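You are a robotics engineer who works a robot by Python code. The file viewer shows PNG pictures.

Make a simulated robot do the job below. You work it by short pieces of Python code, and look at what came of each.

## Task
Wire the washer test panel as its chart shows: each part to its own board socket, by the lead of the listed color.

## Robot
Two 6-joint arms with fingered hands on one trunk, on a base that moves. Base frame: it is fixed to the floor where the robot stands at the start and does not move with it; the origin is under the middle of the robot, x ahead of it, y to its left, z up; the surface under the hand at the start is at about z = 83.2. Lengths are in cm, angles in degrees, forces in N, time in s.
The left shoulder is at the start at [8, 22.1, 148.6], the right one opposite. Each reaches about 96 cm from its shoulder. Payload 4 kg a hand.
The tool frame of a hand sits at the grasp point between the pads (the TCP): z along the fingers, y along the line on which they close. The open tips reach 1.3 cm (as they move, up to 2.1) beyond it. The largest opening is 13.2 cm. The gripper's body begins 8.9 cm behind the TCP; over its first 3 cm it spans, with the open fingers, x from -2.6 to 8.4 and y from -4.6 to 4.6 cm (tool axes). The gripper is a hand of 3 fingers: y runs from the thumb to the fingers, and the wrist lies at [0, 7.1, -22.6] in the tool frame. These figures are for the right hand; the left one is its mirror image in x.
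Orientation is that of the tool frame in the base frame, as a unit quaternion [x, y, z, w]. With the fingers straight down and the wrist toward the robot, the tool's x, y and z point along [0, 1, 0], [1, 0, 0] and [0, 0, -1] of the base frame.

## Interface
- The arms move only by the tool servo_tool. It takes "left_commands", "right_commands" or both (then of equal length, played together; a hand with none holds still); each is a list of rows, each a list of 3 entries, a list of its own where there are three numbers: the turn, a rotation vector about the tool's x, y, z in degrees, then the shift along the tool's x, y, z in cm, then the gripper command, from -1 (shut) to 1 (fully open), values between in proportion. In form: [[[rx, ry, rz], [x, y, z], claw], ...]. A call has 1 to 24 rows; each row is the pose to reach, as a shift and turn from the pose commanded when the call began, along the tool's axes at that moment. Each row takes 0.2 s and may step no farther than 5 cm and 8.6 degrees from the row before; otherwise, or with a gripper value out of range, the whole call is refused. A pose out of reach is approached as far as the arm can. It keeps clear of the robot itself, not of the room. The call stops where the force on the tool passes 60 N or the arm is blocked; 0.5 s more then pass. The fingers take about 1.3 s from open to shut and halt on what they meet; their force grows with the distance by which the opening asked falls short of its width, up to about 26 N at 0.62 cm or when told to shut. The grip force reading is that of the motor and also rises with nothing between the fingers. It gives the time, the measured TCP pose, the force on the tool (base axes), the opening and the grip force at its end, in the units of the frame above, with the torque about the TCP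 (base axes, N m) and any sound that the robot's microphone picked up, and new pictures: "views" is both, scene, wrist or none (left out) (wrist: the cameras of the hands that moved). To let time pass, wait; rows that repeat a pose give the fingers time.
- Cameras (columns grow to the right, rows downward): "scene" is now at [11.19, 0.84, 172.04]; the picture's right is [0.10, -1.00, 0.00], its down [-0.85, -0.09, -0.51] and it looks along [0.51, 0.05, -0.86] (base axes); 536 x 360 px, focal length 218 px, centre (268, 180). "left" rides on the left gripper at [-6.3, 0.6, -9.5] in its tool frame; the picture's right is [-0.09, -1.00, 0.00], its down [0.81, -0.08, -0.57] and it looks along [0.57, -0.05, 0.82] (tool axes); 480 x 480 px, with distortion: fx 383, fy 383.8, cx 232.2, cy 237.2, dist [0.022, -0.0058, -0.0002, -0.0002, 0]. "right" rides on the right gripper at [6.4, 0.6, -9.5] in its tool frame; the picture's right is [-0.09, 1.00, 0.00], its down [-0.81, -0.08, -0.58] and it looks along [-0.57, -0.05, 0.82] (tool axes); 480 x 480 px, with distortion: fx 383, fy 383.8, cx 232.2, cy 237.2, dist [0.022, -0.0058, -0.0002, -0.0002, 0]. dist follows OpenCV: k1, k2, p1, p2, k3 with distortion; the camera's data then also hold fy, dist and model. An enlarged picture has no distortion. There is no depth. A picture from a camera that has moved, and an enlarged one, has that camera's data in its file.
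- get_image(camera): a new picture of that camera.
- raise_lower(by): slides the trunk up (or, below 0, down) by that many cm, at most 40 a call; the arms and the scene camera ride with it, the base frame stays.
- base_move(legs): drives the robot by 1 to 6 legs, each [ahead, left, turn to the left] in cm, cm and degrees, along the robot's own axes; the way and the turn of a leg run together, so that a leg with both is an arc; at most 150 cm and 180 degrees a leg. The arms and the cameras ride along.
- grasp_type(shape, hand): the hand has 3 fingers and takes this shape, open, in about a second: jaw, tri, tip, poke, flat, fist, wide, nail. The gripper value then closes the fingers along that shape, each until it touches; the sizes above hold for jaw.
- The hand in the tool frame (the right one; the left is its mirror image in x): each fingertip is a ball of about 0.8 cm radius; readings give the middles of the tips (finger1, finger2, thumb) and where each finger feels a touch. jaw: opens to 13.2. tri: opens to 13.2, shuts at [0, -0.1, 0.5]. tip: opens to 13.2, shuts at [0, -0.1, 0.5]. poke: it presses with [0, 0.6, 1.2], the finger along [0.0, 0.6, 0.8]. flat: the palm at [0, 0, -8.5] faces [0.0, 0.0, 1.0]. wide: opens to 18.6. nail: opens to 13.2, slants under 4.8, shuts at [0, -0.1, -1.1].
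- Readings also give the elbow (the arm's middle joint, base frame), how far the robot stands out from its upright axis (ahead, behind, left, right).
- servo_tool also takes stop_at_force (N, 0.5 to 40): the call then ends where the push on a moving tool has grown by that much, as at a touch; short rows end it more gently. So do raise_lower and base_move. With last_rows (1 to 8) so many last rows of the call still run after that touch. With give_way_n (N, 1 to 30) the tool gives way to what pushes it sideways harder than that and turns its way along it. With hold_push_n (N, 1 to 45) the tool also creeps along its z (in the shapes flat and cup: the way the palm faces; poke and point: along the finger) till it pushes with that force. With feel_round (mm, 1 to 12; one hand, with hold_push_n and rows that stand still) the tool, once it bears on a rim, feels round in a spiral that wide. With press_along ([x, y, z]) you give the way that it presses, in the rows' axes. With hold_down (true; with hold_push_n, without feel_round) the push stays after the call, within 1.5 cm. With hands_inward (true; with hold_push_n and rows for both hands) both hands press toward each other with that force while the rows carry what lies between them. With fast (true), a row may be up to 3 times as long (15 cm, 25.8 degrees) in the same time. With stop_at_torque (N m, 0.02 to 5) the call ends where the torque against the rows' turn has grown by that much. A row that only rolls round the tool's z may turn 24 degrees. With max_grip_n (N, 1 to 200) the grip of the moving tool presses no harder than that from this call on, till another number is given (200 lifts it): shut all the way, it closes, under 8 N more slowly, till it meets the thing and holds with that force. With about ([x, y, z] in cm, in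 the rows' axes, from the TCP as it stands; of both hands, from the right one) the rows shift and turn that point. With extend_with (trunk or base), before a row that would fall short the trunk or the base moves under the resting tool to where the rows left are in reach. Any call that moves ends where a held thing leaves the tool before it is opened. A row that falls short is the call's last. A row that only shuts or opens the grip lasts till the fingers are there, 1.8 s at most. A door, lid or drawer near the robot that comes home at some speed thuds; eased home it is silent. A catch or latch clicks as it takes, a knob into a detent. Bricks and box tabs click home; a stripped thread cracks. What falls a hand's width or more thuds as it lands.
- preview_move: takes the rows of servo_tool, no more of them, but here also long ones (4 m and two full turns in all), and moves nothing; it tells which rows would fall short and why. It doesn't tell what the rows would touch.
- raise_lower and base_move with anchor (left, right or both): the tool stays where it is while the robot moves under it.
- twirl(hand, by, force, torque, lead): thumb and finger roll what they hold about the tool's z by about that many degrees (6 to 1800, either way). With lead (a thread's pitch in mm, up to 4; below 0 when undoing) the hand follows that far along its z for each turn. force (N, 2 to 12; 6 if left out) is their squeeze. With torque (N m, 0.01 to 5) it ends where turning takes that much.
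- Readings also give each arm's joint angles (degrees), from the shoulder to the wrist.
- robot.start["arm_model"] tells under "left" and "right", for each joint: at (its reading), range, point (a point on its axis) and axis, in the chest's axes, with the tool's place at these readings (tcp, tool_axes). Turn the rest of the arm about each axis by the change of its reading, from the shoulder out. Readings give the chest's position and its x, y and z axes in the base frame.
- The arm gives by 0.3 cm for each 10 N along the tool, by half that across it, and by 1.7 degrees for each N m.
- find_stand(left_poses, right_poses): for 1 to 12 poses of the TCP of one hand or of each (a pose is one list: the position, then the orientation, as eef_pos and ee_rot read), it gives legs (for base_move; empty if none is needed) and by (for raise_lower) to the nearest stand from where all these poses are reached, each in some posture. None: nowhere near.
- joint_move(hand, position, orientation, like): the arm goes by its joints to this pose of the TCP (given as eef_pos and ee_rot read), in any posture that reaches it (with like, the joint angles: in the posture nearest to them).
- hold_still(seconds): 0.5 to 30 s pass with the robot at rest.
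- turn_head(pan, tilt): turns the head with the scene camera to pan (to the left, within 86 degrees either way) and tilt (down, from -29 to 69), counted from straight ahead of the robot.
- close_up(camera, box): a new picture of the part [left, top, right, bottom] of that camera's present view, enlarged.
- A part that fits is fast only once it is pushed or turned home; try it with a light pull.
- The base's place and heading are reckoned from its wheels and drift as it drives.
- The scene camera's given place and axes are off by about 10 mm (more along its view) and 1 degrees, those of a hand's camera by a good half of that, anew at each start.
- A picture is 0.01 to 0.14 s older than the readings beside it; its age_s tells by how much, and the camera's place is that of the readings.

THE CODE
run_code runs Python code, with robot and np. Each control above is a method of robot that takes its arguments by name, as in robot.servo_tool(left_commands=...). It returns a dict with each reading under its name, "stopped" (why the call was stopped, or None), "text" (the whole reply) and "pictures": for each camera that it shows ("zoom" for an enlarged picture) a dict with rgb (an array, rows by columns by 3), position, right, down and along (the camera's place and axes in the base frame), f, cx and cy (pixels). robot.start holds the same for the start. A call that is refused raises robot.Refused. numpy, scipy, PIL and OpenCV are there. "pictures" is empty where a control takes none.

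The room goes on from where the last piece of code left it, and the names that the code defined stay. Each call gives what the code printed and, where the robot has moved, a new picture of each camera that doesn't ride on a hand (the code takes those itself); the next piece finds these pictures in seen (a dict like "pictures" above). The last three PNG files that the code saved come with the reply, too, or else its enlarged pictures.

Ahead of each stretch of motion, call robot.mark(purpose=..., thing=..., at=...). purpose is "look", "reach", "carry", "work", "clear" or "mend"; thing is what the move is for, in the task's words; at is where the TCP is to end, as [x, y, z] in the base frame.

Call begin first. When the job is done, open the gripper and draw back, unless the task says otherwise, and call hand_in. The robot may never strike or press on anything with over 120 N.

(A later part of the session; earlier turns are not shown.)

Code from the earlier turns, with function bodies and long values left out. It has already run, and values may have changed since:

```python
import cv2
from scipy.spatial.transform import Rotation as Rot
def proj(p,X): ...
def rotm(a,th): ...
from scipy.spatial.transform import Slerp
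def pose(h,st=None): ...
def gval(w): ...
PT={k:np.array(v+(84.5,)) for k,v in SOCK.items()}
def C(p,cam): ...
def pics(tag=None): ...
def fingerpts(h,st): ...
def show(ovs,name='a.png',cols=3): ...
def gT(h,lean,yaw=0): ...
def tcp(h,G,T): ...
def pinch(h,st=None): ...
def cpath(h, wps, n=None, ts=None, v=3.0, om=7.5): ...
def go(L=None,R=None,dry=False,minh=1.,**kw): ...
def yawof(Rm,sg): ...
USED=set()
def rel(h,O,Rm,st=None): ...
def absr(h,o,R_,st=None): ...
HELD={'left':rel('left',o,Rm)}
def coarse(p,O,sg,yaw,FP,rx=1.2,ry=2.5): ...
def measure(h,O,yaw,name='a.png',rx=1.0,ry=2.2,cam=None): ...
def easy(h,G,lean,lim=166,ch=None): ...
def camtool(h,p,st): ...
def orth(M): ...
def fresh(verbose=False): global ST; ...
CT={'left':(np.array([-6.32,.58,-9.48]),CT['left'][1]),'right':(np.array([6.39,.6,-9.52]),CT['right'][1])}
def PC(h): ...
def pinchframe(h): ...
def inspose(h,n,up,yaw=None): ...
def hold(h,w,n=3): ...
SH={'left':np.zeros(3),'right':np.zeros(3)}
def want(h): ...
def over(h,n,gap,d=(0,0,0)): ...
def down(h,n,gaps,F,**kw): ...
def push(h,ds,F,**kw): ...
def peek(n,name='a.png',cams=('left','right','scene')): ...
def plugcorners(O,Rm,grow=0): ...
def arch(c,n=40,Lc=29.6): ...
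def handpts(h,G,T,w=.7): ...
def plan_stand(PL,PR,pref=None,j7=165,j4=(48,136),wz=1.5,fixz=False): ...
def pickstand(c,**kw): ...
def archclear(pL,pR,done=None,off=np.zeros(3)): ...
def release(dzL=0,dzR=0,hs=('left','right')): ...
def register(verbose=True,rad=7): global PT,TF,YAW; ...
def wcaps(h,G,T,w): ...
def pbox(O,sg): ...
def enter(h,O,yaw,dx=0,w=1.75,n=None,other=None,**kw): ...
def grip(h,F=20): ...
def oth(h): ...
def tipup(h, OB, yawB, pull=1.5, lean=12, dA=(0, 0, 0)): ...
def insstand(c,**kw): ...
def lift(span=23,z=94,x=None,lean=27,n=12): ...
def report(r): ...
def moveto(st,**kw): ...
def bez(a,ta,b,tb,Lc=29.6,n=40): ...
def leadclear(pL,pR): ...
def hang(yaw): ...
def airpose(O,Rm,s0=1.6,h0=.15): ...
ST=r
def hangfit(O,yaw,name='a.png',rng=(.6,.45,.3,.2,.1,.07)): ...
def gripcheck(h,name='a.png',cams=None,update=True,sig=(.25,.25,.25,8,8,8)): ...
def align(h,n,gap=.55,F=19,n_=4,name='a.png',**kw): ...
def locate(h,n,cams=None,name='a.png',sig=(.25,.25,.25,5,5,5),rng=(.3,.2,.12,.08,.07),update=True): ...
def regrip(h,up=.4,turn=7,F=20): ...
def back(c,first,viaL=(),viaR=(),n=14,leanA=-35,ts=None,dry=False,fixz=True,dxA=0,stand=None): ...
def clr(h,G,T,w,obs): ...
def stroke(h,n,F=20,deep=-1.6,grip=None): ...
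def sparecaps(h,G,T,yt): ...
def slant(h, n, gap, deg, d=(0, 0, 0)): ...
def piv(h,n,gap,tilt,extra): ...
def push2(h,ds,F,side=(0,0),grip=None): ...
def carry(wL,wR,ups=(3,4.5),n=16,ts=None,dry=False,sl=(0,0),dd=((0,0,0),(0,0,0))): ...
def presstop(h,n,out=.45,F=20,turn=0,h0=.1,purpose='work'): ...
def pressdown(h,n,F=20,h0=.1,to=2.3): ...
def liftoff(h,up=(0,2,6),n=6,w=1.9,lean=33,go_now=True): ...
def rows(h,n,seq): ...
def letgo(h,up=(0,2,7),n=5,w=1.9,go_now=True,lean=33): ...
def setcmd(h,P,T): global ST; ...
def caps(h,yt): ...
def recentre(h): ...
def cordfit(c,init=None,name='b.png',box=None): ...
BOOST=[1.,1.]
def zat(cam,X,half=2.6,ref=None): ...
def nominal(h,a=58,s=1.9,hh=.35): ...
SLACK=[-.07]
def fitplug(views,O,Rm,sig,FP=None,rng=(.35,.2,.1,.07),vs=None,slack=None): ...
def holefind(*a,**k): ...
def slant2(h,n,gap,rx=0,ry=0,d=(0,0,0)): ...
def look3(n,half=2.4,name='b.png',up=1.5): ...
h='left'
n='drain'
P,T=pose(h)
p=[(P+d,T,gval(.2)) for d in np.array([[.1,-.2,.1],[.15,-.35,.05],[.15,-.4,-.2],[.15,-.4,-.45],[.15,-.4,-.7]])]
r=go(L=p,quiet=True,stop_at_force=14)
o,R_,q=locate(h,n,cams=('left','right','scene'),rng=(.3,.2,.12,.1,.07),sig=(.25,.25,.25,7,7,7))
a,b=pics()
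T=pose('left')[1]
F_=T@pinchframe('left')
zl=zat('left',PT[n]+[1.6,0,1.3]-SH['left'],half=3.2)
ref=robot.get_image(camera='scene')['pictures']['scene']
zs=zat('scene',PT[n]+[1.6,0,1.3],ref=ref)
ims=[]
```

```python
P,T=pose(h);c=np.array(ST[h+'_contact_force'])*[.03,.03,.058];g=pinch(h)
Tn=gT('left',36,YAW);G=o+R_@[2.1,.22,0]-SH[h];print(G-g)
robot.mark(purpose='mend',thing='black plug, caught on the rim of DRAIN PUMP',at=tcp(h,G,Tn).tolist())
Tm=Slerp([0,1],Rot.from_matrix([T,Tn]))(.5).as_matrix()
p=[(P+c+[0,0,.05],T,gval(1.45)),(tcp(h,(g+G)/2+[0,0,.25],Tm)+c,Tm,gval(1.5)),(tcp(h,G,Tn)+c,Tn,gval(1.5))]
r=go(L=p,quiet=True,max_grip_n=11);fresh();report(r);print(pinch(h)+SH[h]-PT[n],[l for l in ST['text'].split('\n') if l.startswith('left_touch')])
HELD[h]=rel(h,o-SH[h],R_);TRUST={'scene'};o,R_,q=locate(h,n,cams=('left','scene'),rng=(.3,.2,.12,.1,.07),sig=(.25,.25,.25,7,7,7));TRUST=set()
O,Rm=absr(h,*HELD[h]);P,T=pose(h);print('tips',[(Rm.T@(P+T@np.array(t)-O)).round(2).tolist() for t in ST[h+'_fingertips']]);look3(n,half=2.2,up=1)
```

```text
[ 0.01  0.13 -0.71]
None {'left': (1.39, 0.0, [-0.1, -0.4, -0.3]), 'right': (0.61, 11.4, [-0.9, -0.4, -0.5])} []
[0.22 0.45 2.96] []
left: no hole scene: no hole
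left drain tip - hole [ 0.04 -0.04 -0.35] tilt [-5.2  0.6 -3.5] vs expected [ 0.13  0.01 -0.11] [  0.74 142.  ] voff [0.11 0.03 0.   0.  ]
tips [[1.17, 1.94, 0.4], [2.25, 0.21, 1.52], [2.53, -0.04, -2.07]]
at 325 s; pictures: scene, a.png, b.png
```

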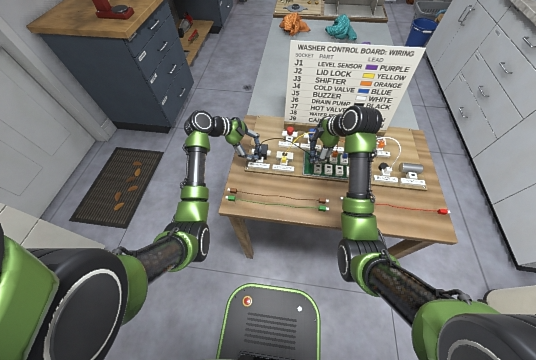

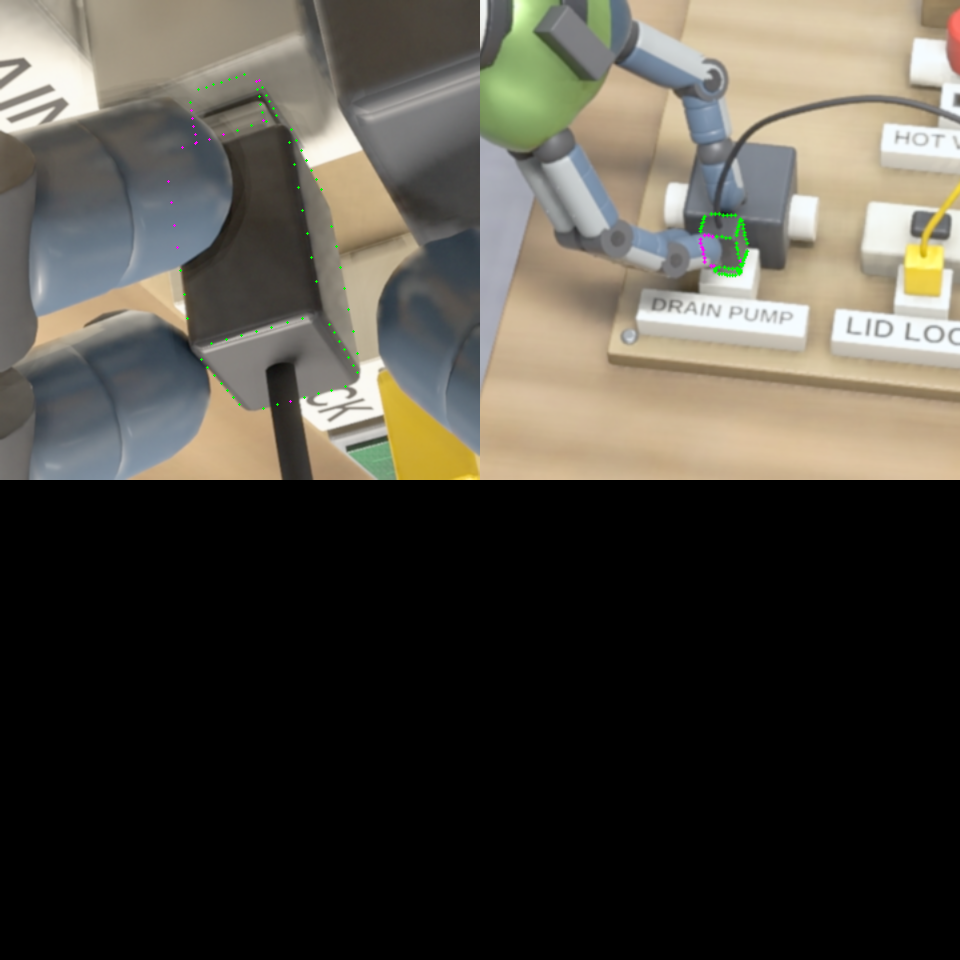

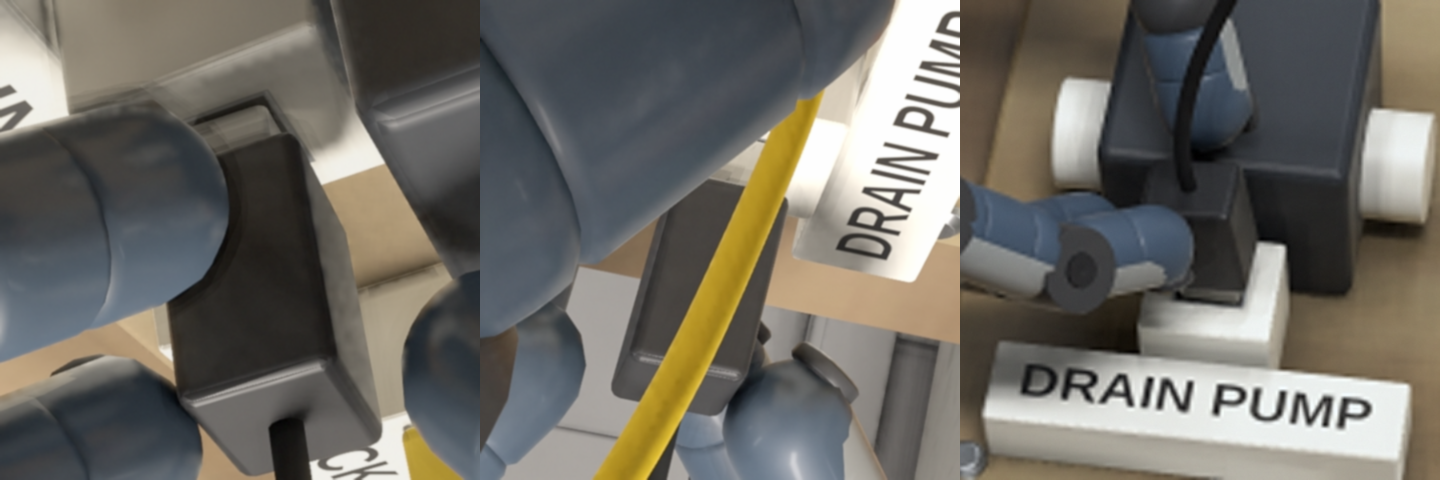

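```python
T=pose(h)[1];G=o+R_@[2.17,.15,0]-SH[h]+[-.03,0,0];print(G-pinch(h))
p=[(tcp(h,G,T),T,gval(w)) for w in(1.35,.9,.2,.2)]
r=go(L=p,quiet=True,max_grip_n=11);fresh();report(r);print(pinch(h)+SH[h]-PT[n],[l for l in ST['text'].split('\n') if l.startswith('left_touch')])
HELD[h]=rel(h,o-SH[h],R_);TRUST={'scene'};SLACK[0]=-.2;o,R_,q=locate(h,n,cams=('left','right','scene'),rng=(.2,.12,.1,.07),sig=(.15,.15,.15,4,4,4));TRUST=set()
O,Rm=absr(h,*HELD[h]);P,T=pose(h);print('tips',[(Rm.T@(P+T@np.array(t)-O)).round(2).tolist() for t in ST[h+'_fingertips']]);look3(n,half=2.2,up=1)
```

```text
[-0.16 -0.07 -0.26]
None {'left': (1.0, 7.4, [-0.7, 1.3, 2.0]), 'right': (0.61, 11.2, [0.5, 0.2, 0.2])} []
[-0.17  0.39  2.75] ['left_touch: [-, [0.96, 0.75, 0.48], [0.12, -0.76, 0.61]]']
left: no hole right: no hole scene: no hole
left drain tip - hole [ 0.04 -0.07 -0.33] tilt [-7.7  0.5 -1.2] vs expected [-0.    0.01  0.02] [  0.76 181.  ] voff [-0.1   0.13  0.02  0.04  0.   -0.  ]
tips [[1.33, 1.76, 0.08], [2.19, 0.05, 1.58], [2.27, 0.1, -1.07]]
at 327 s; pictures: scene, a.png, b.png
```

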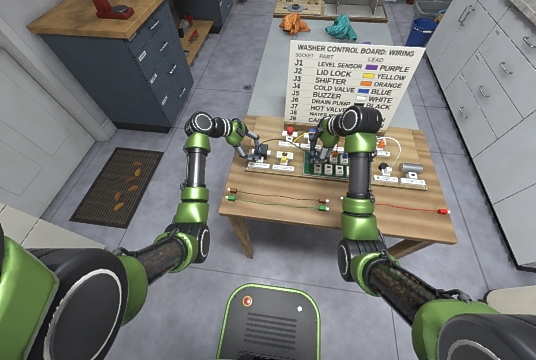

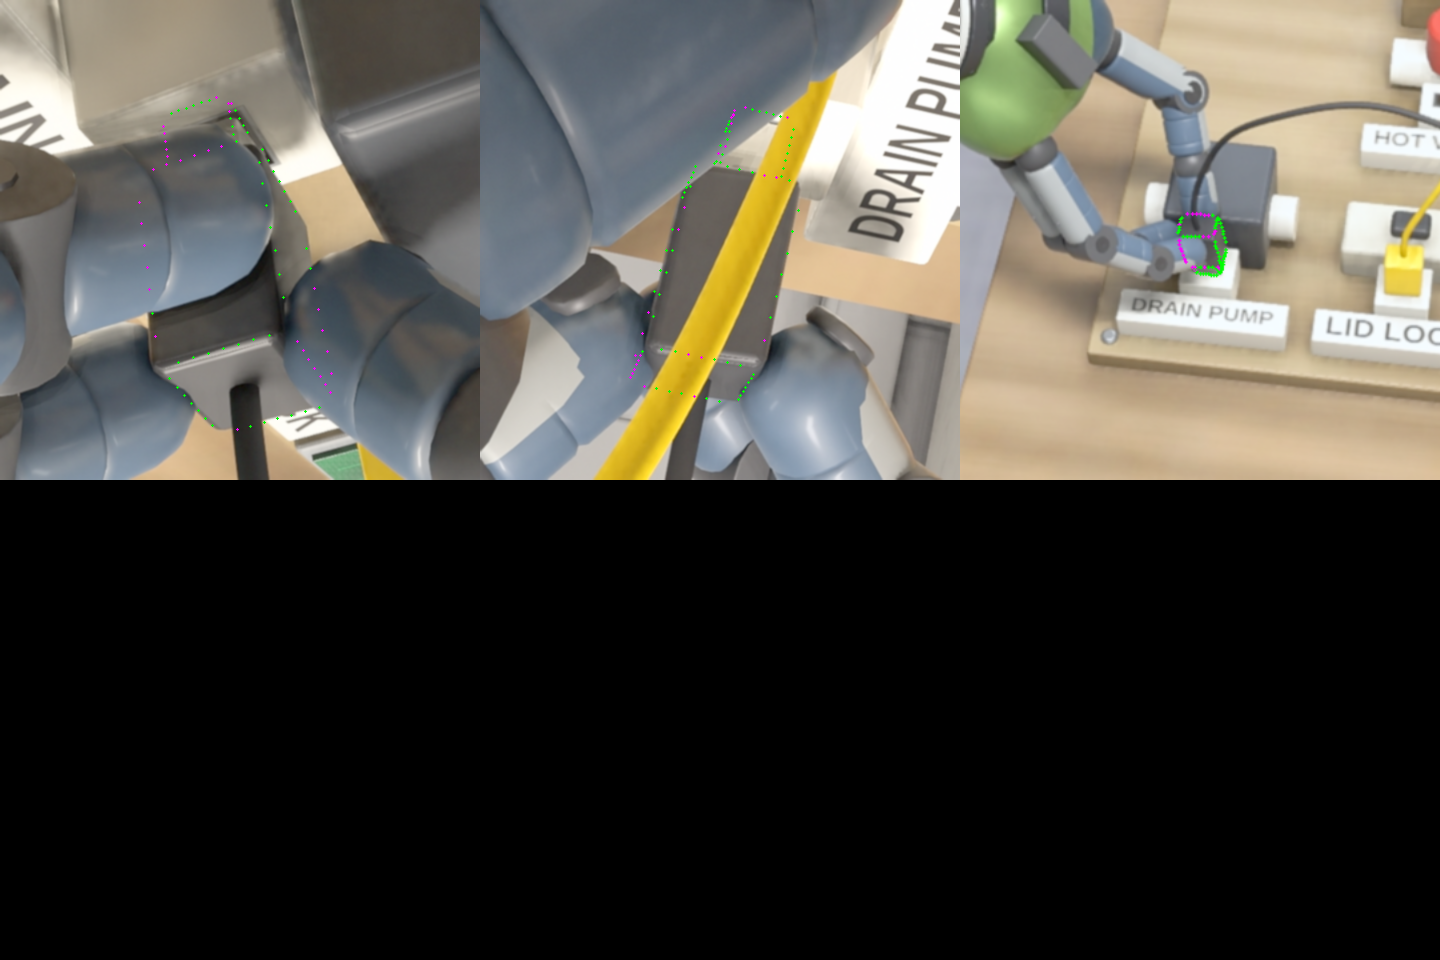

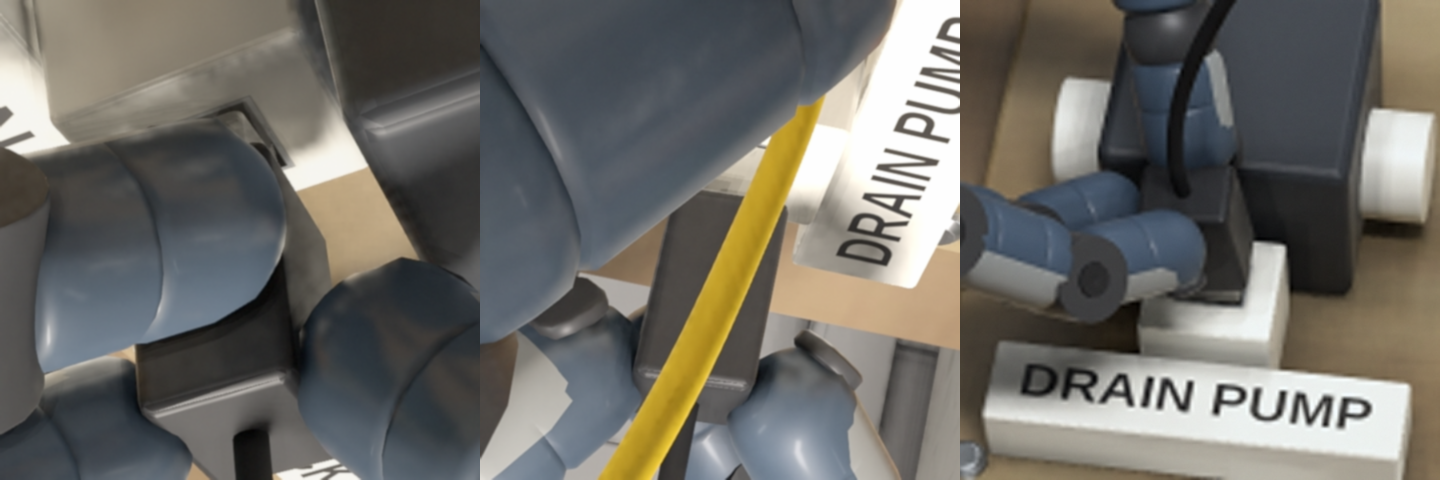

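```python
robot.mark(purpose='work',thing='black plug into DRAIN PUMP',at=tcp(h,*over(h,n,-.9)).tolist())
p=[(tcp(h,*slant2(h,n,g,rx,0,(-.05,0,0))),slant2(h,n,g,rx,0)[1],gval(.2)) for g,rx in((-.28,-3.5),(-.3,.5),(-.5,.5),(-.8,.5),(-1.1,.5),(-1.4,.5),(-1.7,.5))]
r=go(L=p,quiet=True,stop_at_force=22,max_grip_n=18);fresh();report(r);print(pinch(h)+SH[h]-PT[n],[l for l in ST['text'].split('\n') if l.startswith('left_touch')],r['left_fingertips'],r['left_ft_torque'])
look3(n,half=2.2,up=1)
```

```text
n=7 hands 17.6 chart 14.9 span 20.7-21.0 | left step [0.3 4.4] J4 93..94 J6>-78 J7<163 
stopped in row 7 (left hand): the force on the tool changed by as much as was asked; the commanded pose now lies on the row's line, as far along as the tool got {'left': (1.05, 18.1, [-1.6, 2.9, 1.7]), 'right': (0.61, 11.2, [-0.8, 0.5, -0.8])} []
[-0.27  0.21  2.36] ['left_touch: [[-0.71, 0.02, 1.04], [1.02, 1.04, 0.41], [0.09, -0.4, 0.23]]'] [[-1.21, 0.33, 0.13], [1.21, 1.45, 0.54], [-0.04, -0.9, 0.06]] [0.07, 0.06, -0.03]
at 329 s; pictures: scene, b.png
```

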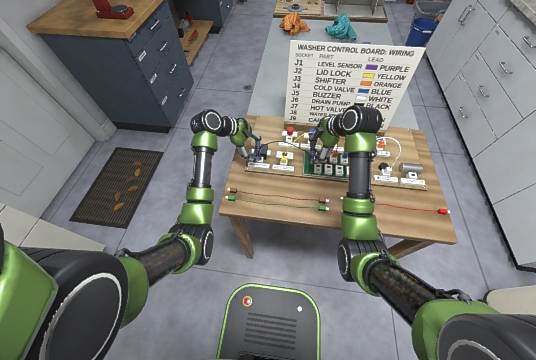

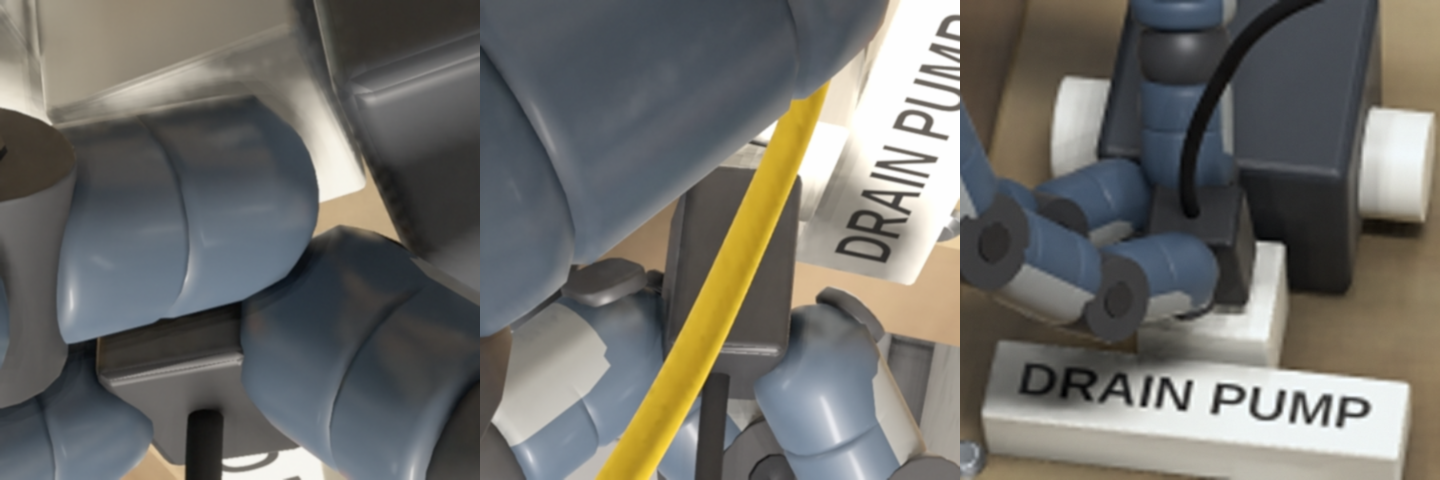

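```python
P,T=pose(h);c=np.array(ST[h+'_contact_force'])*[.03,.03,.058];g=pinch(h);B=PT[n]-SH[h]
Tn=gT('left',33,YAW);Tm=Slerp([0,1],Rot.from_matrix([T,Tn]))(.5).as_matrix()
pL=[(P+c+[0,0,.15],T,gval(1.4)),(P+c+[0.1,0,.45],T,gval(1.45)),(tcp(h,B+[-.05,.12,3.2],Tm)+c,Tm,gval(1.45)),(tcp(h,B+[0,.1,3.6],Tn)+c,Tn,gval(1.35))]
gr=pinch('right');Tr=rotm([1,0,0],np.radians(7))@pose('right')[1]
pR=cpath('right',[(gr+[.6,-1.6,-.2],Tr,.2)],n=4)
r=go(L=pL,R=pR,quiet=True,max_grip_n=11);fresh();report(r);print(pinch(h)+SH[h]-PT[n])
HELD[h]=rel(h,PT[n]-SH[h]+[-.03,0,.48],Rot.from_rotvec(np.radians([-1,-2,0])).as_matrix()@want(h))
TRUST={'scene'};SLACK[0]=-.07;o,R_,q=locate(h,n,cams=('left','scene'),rng=(.35,.25,.15,.1,.07),sig=(.2,.2,.2,6,6,6));TRUST=set();HELD.pop(h)
print('top',o+2.35*R_[:,0]-PT[n]);look3(n,half=2.2,up=1)
```

```text
None {'left': (1.24, 0.1, [0.6, 0.8, -0.4]), 'right': (0.61, 10.8, [0.3, -0.3, -0.3])} []
[-0.01 -0.07  3.73]
left: no hole scene: no hole
left drain tip - hole [-0.   -0.1  -0.53] tilt [ 2.7 -4.5 -1.3] vs expected [-0.05 -0.14 -0.11] [  0.69 115.  ] voff [ 0.04  0.07 -0.   -0.  ]
top [-0.26 -0.25  2.71]
at 331 s; pictures: scene, a.png, b.png
```

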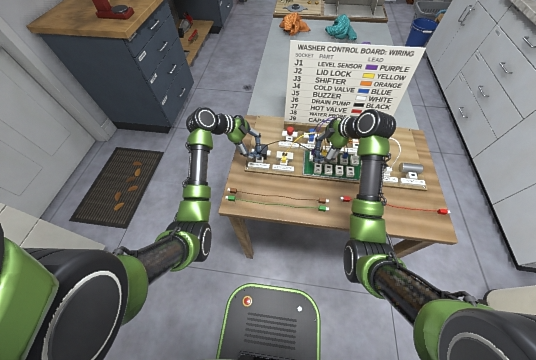

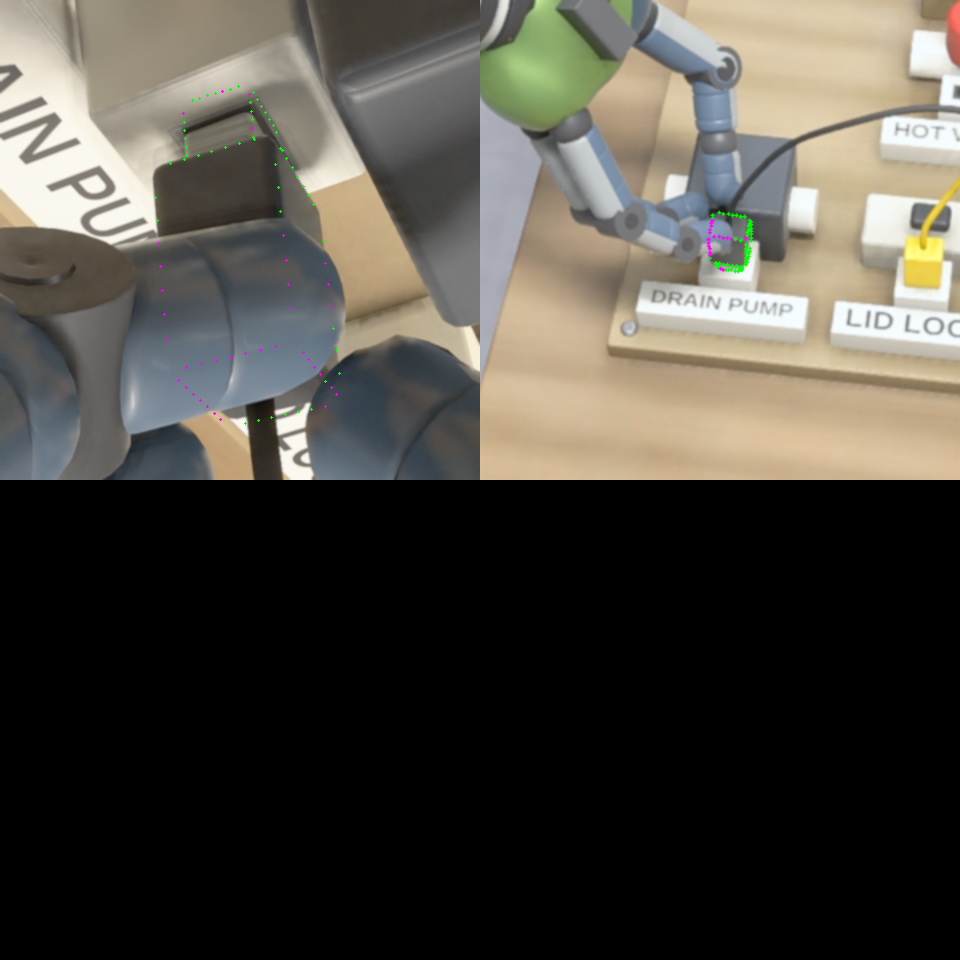

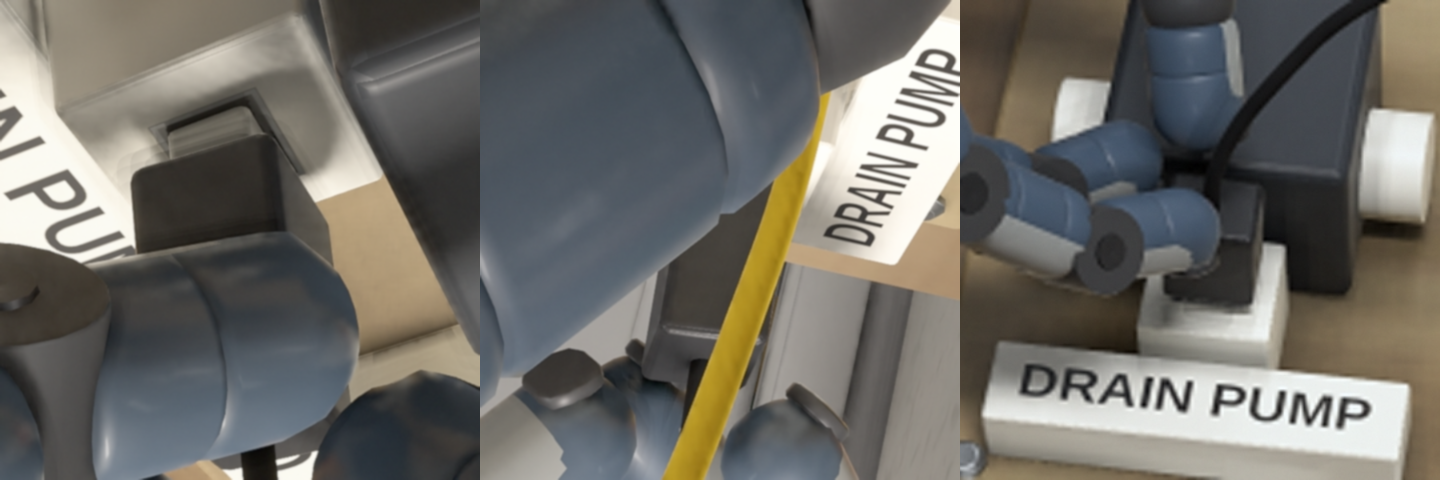

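```python
T=pose(h)[1];B=PT[n]-SH[h]+[-.08,0.0,0]
r=go(L=[(tcp(h,B+[0,0,3.85],T),T,gval(.2))],quiet=True,max_grip_n=20);fresh();report(r);print(pinch(h)+SH[h]-PT[n],r['left_fingertips'])
p=[(tcp(h,B+[0,0,z],T),T,gval(.2)) for z in(3.55,3.25,2.95,2.65,2.4)]
r=go(L=p,quiet=True,stop_at_force=22);fresh();report(r);print(pinch(h)+SH[h]-PT[n],[l for l in ST['text'].split('\n') if l.startswith('left_touch')],r['left_fingertips'],r['left_ft_torque'])
look3(n,half=2.2,up=1)
```

```text
None {'left': (0.0, 1.0, [0.6, 0.9, 0.9]), 'right': (0.61, 11.0, [0.7, 0.1, 0.3])} []
[ 0.02 -0.    3.62] [[-1.2, 0.46, 0.62], [1.19, 0.48, 0.63], [0.0, -0.56, 0.39]]
None {'left': (0.0, 5.6, [3.8, 3.4, 14.0]), 'right': (0.61, 10.7, [-0.5, -0.1, -0.3])} ['heard: snap']
[-0.01  0.32  3.1 ] ['left_touch: [-, -, [-0.03, -0.16, 0.89]]'] [[-1.17, 0.28, 0.52], [1.2, 0.24, 0.48], [0.02, -0.37, 0.33]] [-0.06, -0.09, 0.05]
at 333 s; pictures: scene, b.png
```

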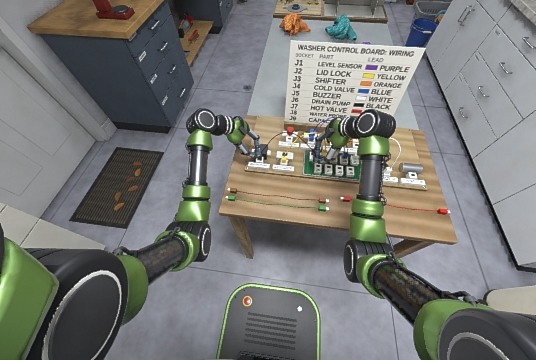

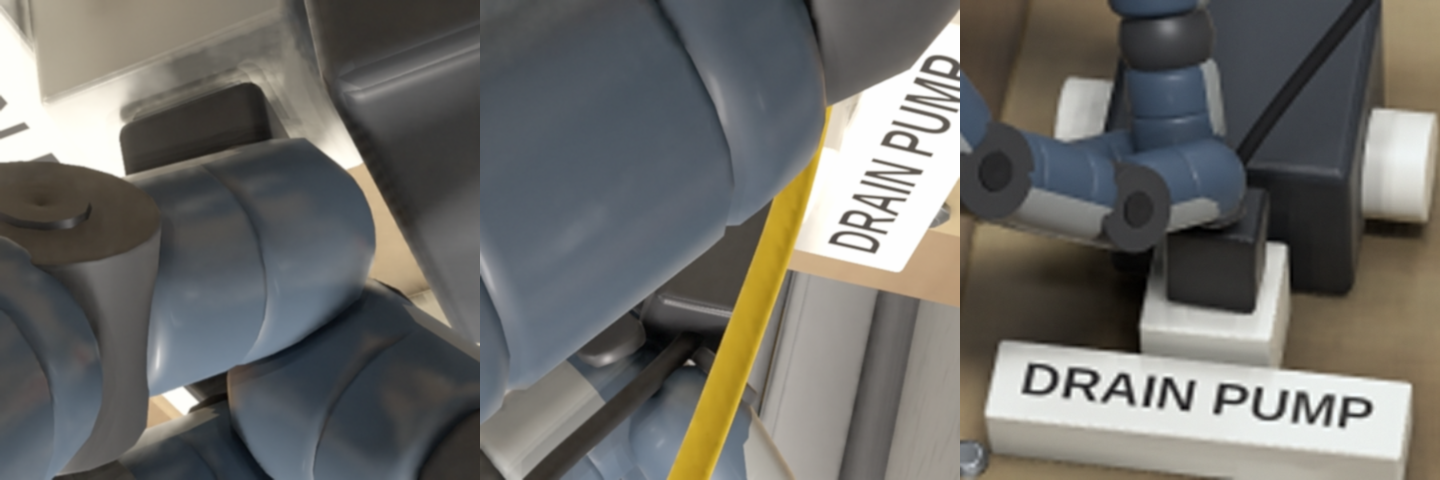

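```python
USED.add('drain');liftoff('left',up=(-1.5,1.5,6),n=5)
look3('drain',half=2.2,up=1)
h='right';n='J6';SLACK[0]=-.2;BOOST[:]=[.6,1.3]
gripcheck('right',name=None,cams=('right',),sig=(.15,.15,.15,5,5,5))
o,R_,q=locate(h,n,rng=(.25,.15,.1,.07))
```

```text
None {'left': (2.04, 0.0, [-0.2, -0.3, 0.2]), 'right': (0.61, 10.7, [0.3, -0.2, -0.1])} []
right [ 0.75 44.  ] turn [-4.1  6.6 -1.2] tips [[1.14, 1.75, 0.69], [2.11, 0.24, -1.35], [1.81, 0.26, 1.34]] a 57.5
right:J6 [-0.29 -0.07  0.12] 0.94 left: no hole scene:J6 [ 0.   -0.    0.02] 0.86
right J6 tip - hole [-0.39  1.44  3.22] tilt [-9.5 -9.8 -2.2] vs expected [-0.06  0.08 -0.08] [ 0.63 94.  ] voff [ 0.   -0.   -0.01 -0.  ]
at 336 s; pictures: scene, b.png, a.png
```

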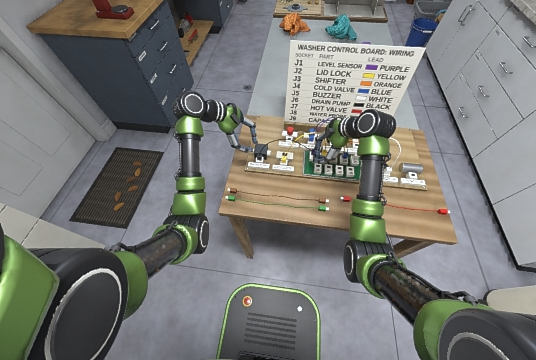

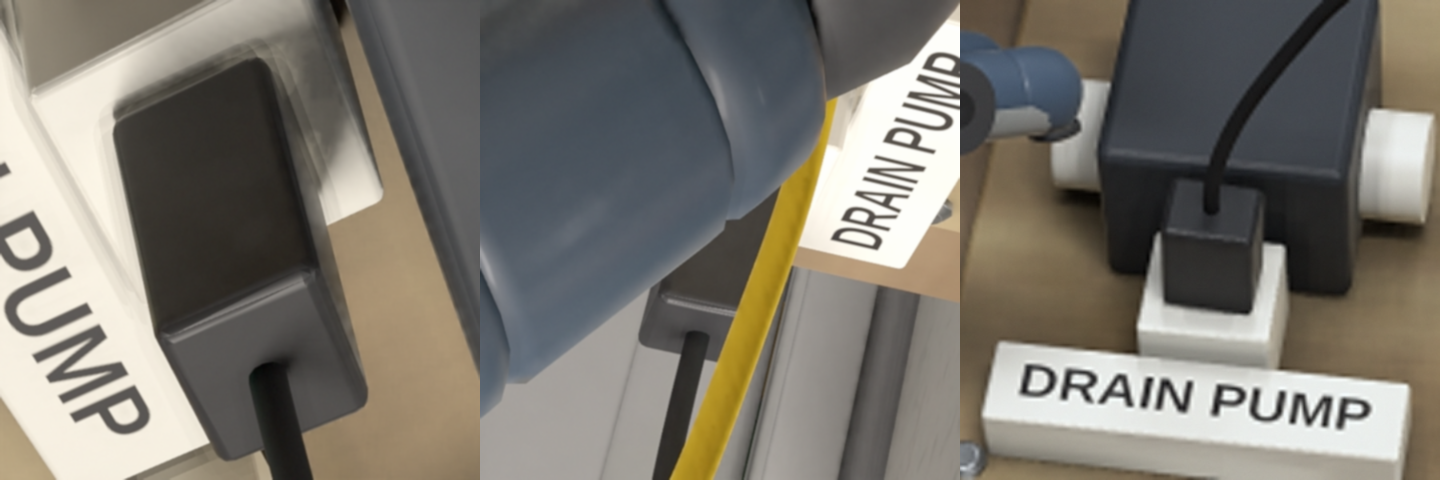

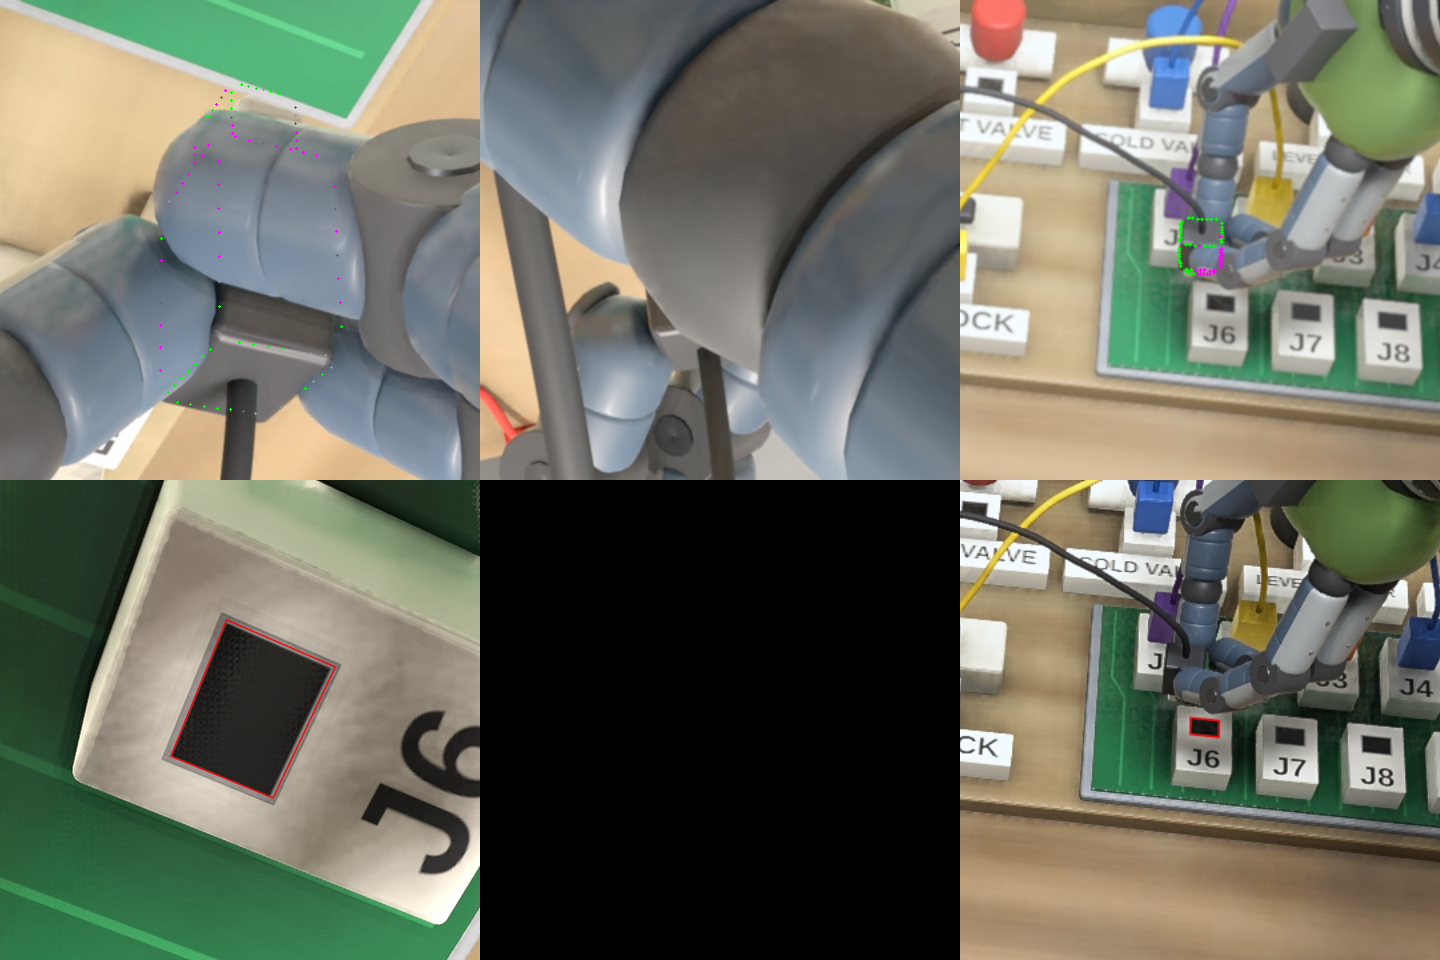

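```python
def camview(h,G,T,X,w=1.9):
    P=tcp(h,G,T);pos=P+T@CT[h][0];A=T@CT[h][1];v=A.T@(np.array(X)-pos);uv=np.array([232+383*v[0]/v[2],237+383*v[1]/v[2]])
    Wc=np.vstack([x for k,x in wcaps(h,G,T,w).items() if k in('spare','pinch','thumb')]);d=np.array(X)-pos;L=np.linalg.norm(d);d/=L
    t=(Wc[:,:3]-pos)@d;gap=(np.linalg.norm(Wc[:,:3]-pos-t[:,None]*d,axis=1)-Wc[:,3]*1.15)/t*L
    return uv.round(),round(gap.min(),1),round(L,1)
X=PT['J6']+[0,0,1.5]-SH['left'];print(pinch('left'),camview('left',pinch('left'),pose('left')[1],X))
for G in((57,30,95),(57,28,97),(59,30,97),(55,27,95),(58,27,93)):
    for l in(15,25,35,45):
        T,y=easy('left',np.array(G,float),l);print(G,l,y,camview('left',np.array(G,float),T,X))
```

```text
[61.29 33.05 94.9 ] (array([336., 235.]), np.float64(-1.3), np.float64(36.7))
(57, 30, 95) 15 -10 (array([431., 278.]), np.float64(0.2), np.float64(32.9))
(57, 30, 95) 25 -12 (array([426., 227.]), np.float64(3.3), np.float64(33.0))
(57, 30, 95) 35 -12 (array([412., 182.]), np.float64(5.7), np.float64(33.1))
(57, 30, 95) 45 -10 (array([390., 140.]), np.float64(7.5), np.float64(33.2))
(57, 28, 97) 15 -14 (array([434., 235.]), np.float64(3.1), np.float64(31.9))
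(57, 28, 97) 25 -16 (array([429., 185.]), np.float64(5.9), np.float64(31.8))
(57, 28, 97) 35 -18 (array([426., 135.]), np.float64(8.8), np.float64(31.6))
(57, 28, 97) 45 -16 (array([407.,  93.]), np.float64(10.6), np.float64(31.5))
(59, 30, 97) 15 -12 (array([406., 261.]), np.float64(0.3), np.float64(33.8))
(59, 30, 97) 25 -14 (array([400., 211.]), np.float64(3.3), np.float64(33.9))
(59, 30, 97) 35 -14 (array([387., 166.]), np.float64(5.8), np.float64(33.9))
(59, 30, 97) 45 -12 (array([366., 123.]), np.float64(7.8), np.float64(33.8))
(55, 27, 95) 15 -14 (array([473., 239.]), np.float64(3.3), np.float64(30.0))
(55, 27, 95) 25 -16 (array([468., 189.]), np.float64(6.6), np.float64(30.0))
(55, 27, 95) 35 -16 (array([455., 145.]), np.float64(8.8), np.float64(30.0))
(55, 27, 95) 45 -16 (array([445., 100.]), np.float64(10.9), np.float64(29.8))
(58, 27, 93) 15 -10 (array([418., 287.]), np.float64(-0.7), np.float64(29.3))
(58, 27, 93) 25 -12 (array([413., 240.]), np.float64(1.8), np.float64(29.5))
(58, 27, 93) 35 -10 (array([391., 201.]), np.float64(3.2), np.float64(29.8))
(58, 27, 93) 45 -8 (array([371., 163.]), np.float64(4.7), np.float64(29.9))
at 336 s; pictures: none, as the robot has not moved
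```

```python
def bestfit(h,inits,name='a.png',cams=None):
    res=[]
    for a_,s_,h_ in inits:
        nominal(h,a_,s_,h_);O,Rm=absr(h,*HELD[h]);V=[zat(h,O+Rm[:,0]*.7)]
        o,R_,dm,q,ov=fitplug(V,O,Rm,(.12,.12,.12,4,4,4),np.vstack([fingerpts(k,ST) for k in('left','right')]),rng=(.2,.12,.08,.07));res.append((q[0]*q[1],o,R_,ov[0],q))
    res.sort(key=lambda x:-x[0]);s,o,R_,ov,q=res[0];HELD[h]=rel(h,o,R_);P,T=pose(h)
    print(h,[round(x[0]) for x in res],q,'tips',[(R_.T@(P+T@np.array(t)-o)).round(2).tolist() for t in ST[h+'_fingertips']],'a',round(np.degrees(np.arcsin(-(R_[:,0]@T[:,2]))),1),'tilt',np.degrees(Rot.from_matrix(R_@want(h).T).as_rotvec()).round(1))
    if name: show([x[3] for x in res[:3]],name)
bestfit('right',[(58,2.05,.45),(62,2.05,.45),(60,1.9,.3)],name='b.png')
G,T=over(h,n,1.0);e=np.array([57,31,95.]);Te,_=easy('left',e,28)
robot.mark(purpose='carry',thing='black plug to J6',at=tcp(h,G,T).tolist())
r=go(L=cpath('left',[(e,Te,1.9)],n=5),R=cpath(h,[(G,T,.2)],n=5),max_grip_n=17,quiet=True);fresh();report(r)
o,R_,q=locate(h,n,rng=(.35,.25,.15,.1,.07),sig=(.25,.25,.25,6,6,6))
```

```text
right [35, 33, 32] (0.9210526315789473, 38) tips [[1.2, 1.74, 0.58], [1.9, 0.1, -1.48], [1.93, 0.28, 1.22]] a 61.0 tilt [-7.9 -3.4  0.2]
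None {'left': (2.04, 0.1, [-0.2, -0.5, 0.1]), 'right': (0.51, 16.9, [0.0, 0.8, -0.3])} []
right:J6 [-0.25 -0.02  0.16] 0.90 left:J6 [-0.17 -0.11 -0.04] 0.83 scene:J7 [-0.   -0.04  0.03] 0.88
right J6 tip - hole [-0.03  0.19  0.91] tilt [-0.6 -2.6  1.2] vs expected [ 0.03  0.15 -0.11] [  0.78 186.  ] voff [ 0.08 -0.01  0.07  0.   -0.02  0.01]
at 337 s; pictures: scene, b.png, a.png
```

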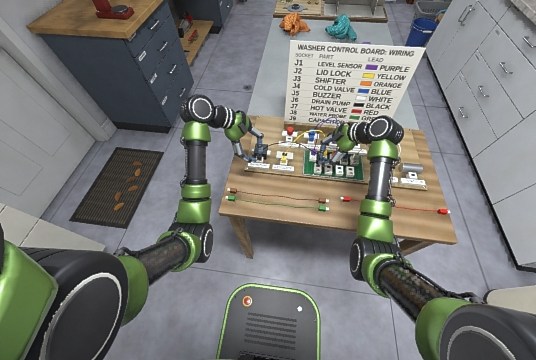

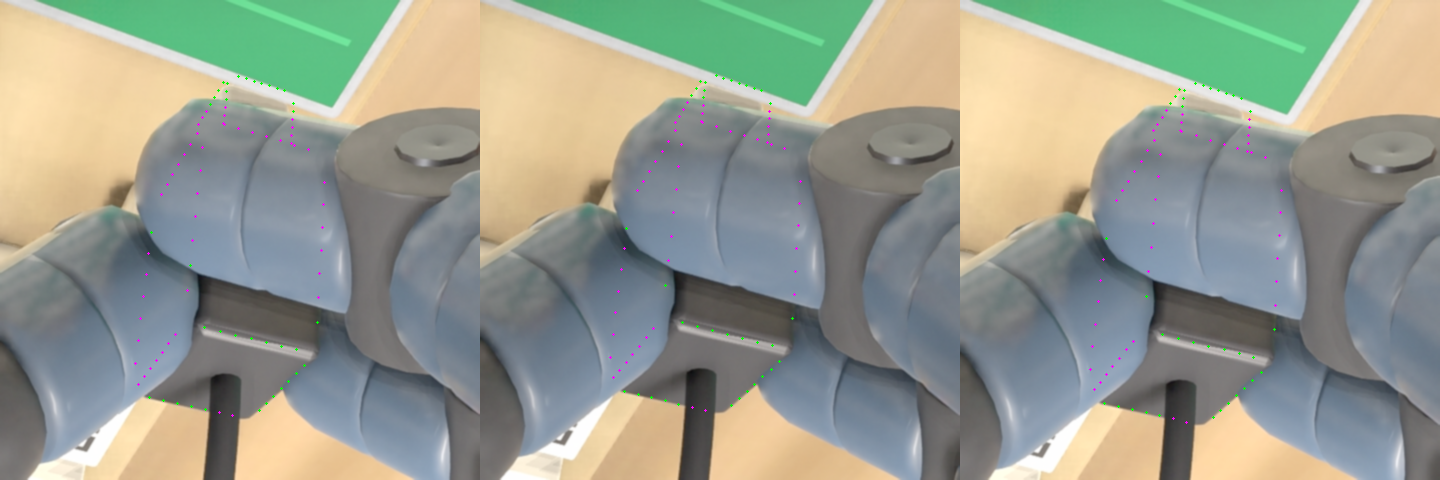

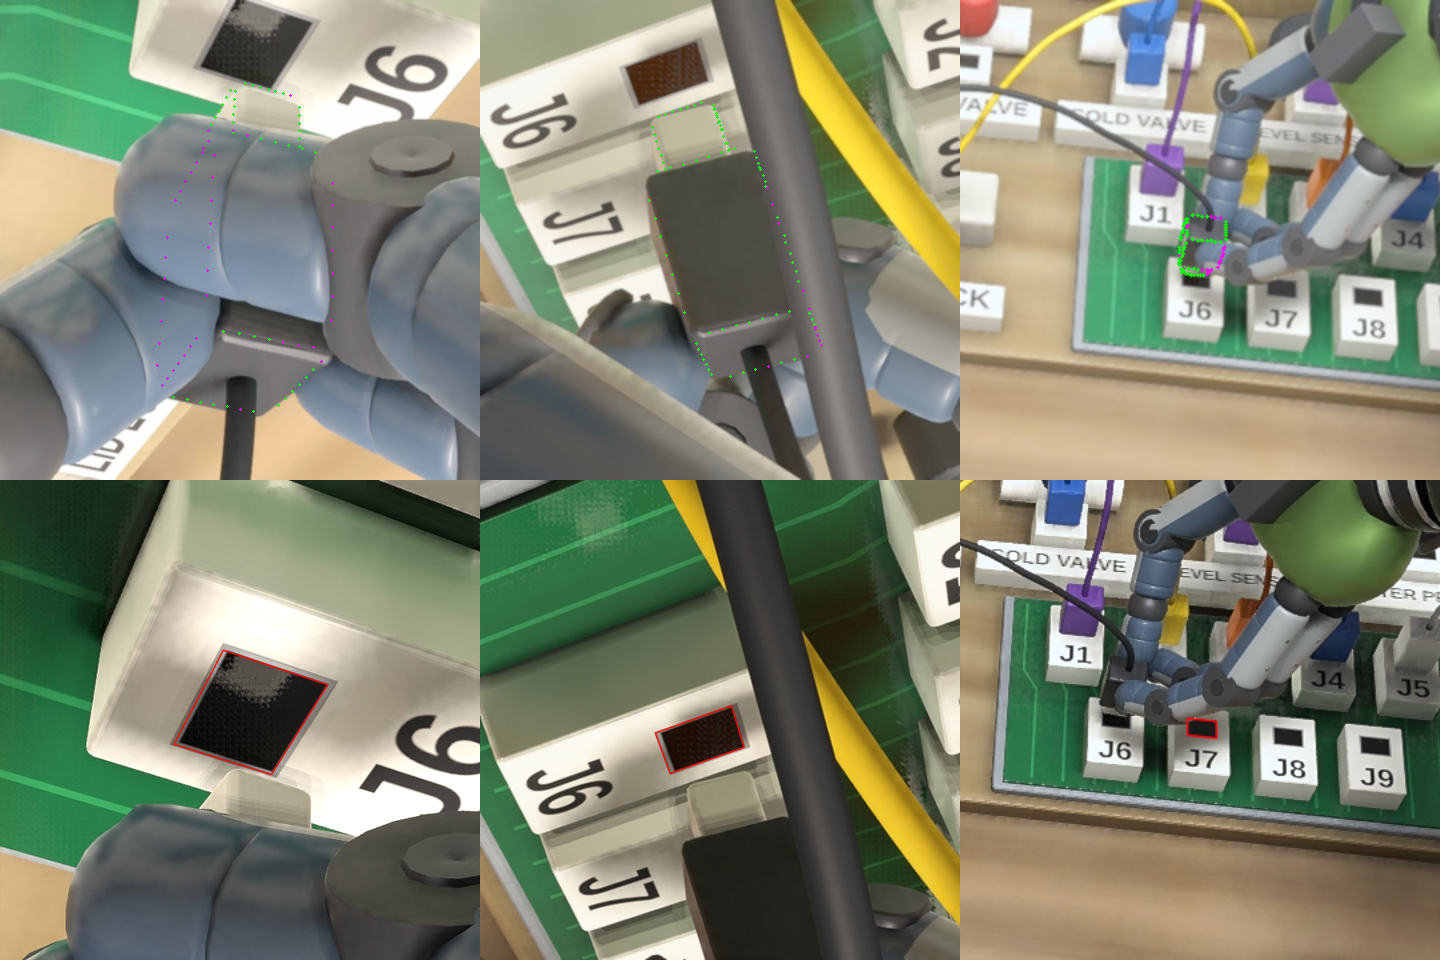

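```python
ok=stroke('right','J6',F=20,deep=-1.95,grip=20);print(ok);look3('J6',half=2.4,up=1)
```

```text
n=9 hands 20.8 chart 15.1 span 24.8-25.5 | right step [0.6 3. ] J4 88..91 J6>-82 J7<168 
None {'left': (2.04, 0.2, [-0.2, -0.4, 0.2]), 'right': (0.45, 20.1, [2.4, -0.4, 6.7])} []
shoulder over socket (by the hand) [ 0.28 -0.07 -0.66] ['right_touch: [-, [-0.99, 1.15, 0.46], [-0.03, -0.09, 0.16]]']
False
at 340 s; pictures: scene, b.png
```

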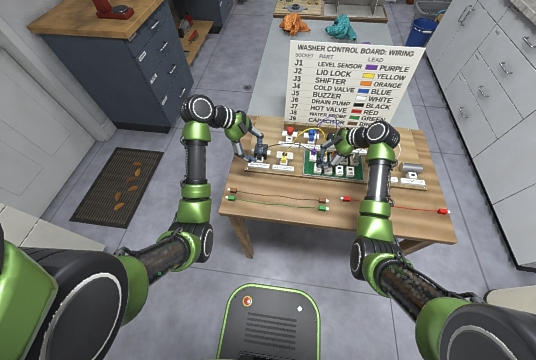

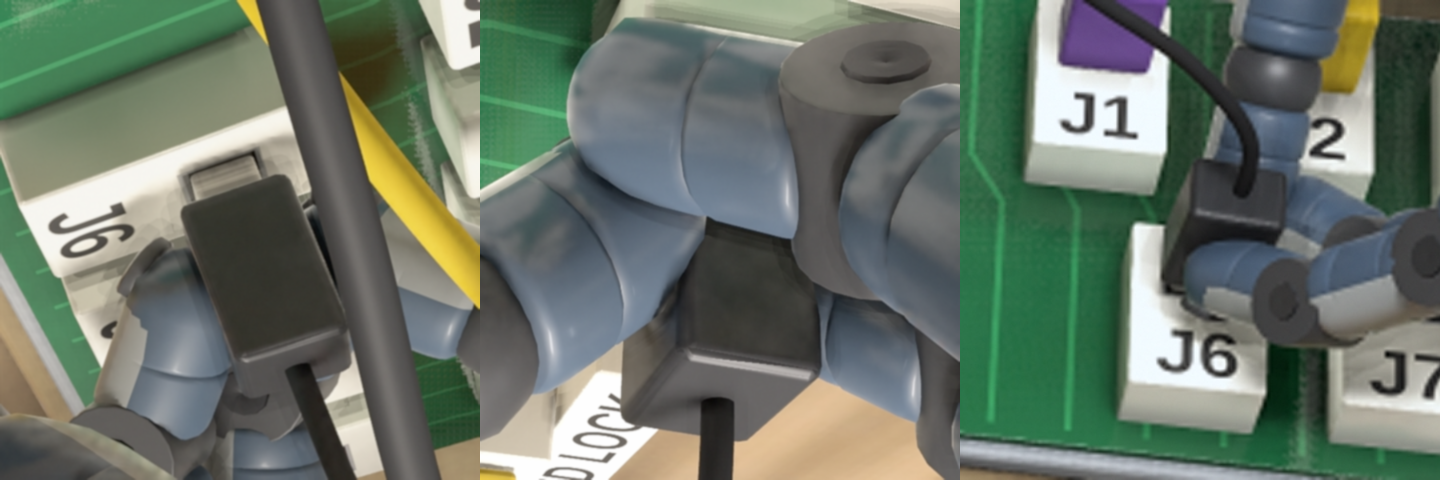

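```python
HELD[h]=rel(h,PT[n]-SH[h]+[0,0,.45],want(h));SLACK[0]=-.15
o,R_,q=locate(h,n,rng=(.35,.25,.15,.1,.07),sig=(.2,.2,.2,6,6,6))
O,Rm=absr(h,*HELD[h]);P,T=pose(h);print('tips',[(Rm.T@(P+T@np.array(t)-O)).round(2).tolist() for t in ST[h+'_fingertips']],ST[h+'_fingertips'],'top',o+2.35*R_[:,0]-PT[n],pinch(h)+SH[h]-PT[n]);print((T@pinchframe(h))[:,1])
```

```text
right:J7 [-0.31 -0.01  0.2 ] 0.79 left: no hole scene:J8 [-0.02 -0.08  0.03] 0.87
right J6 tip - hole [-0.07 -0.   -0.43] tilt [ 4.6  0.5 -1.6] vs expected [-0.   -0.09 -0.03] [  0.66 173.  ] voff [-0.07  0.02  0.1  -0.09  0.    0.01]
tips [[0.55, 1.66, 1.23], [1.02, 0.19, -0.99], [1.0, 0.53, 1.27]] [[1.12, 0.06, 0.07], [-1.19, 1.37, 0.59], [0.04, -0.5, 0.12]] top [-0.04 -0.26  2.81] [ 0.36 -0.34  1.44]
[-0.99  0.04  0.1 ]
at 340 s; pictures: a.png
```

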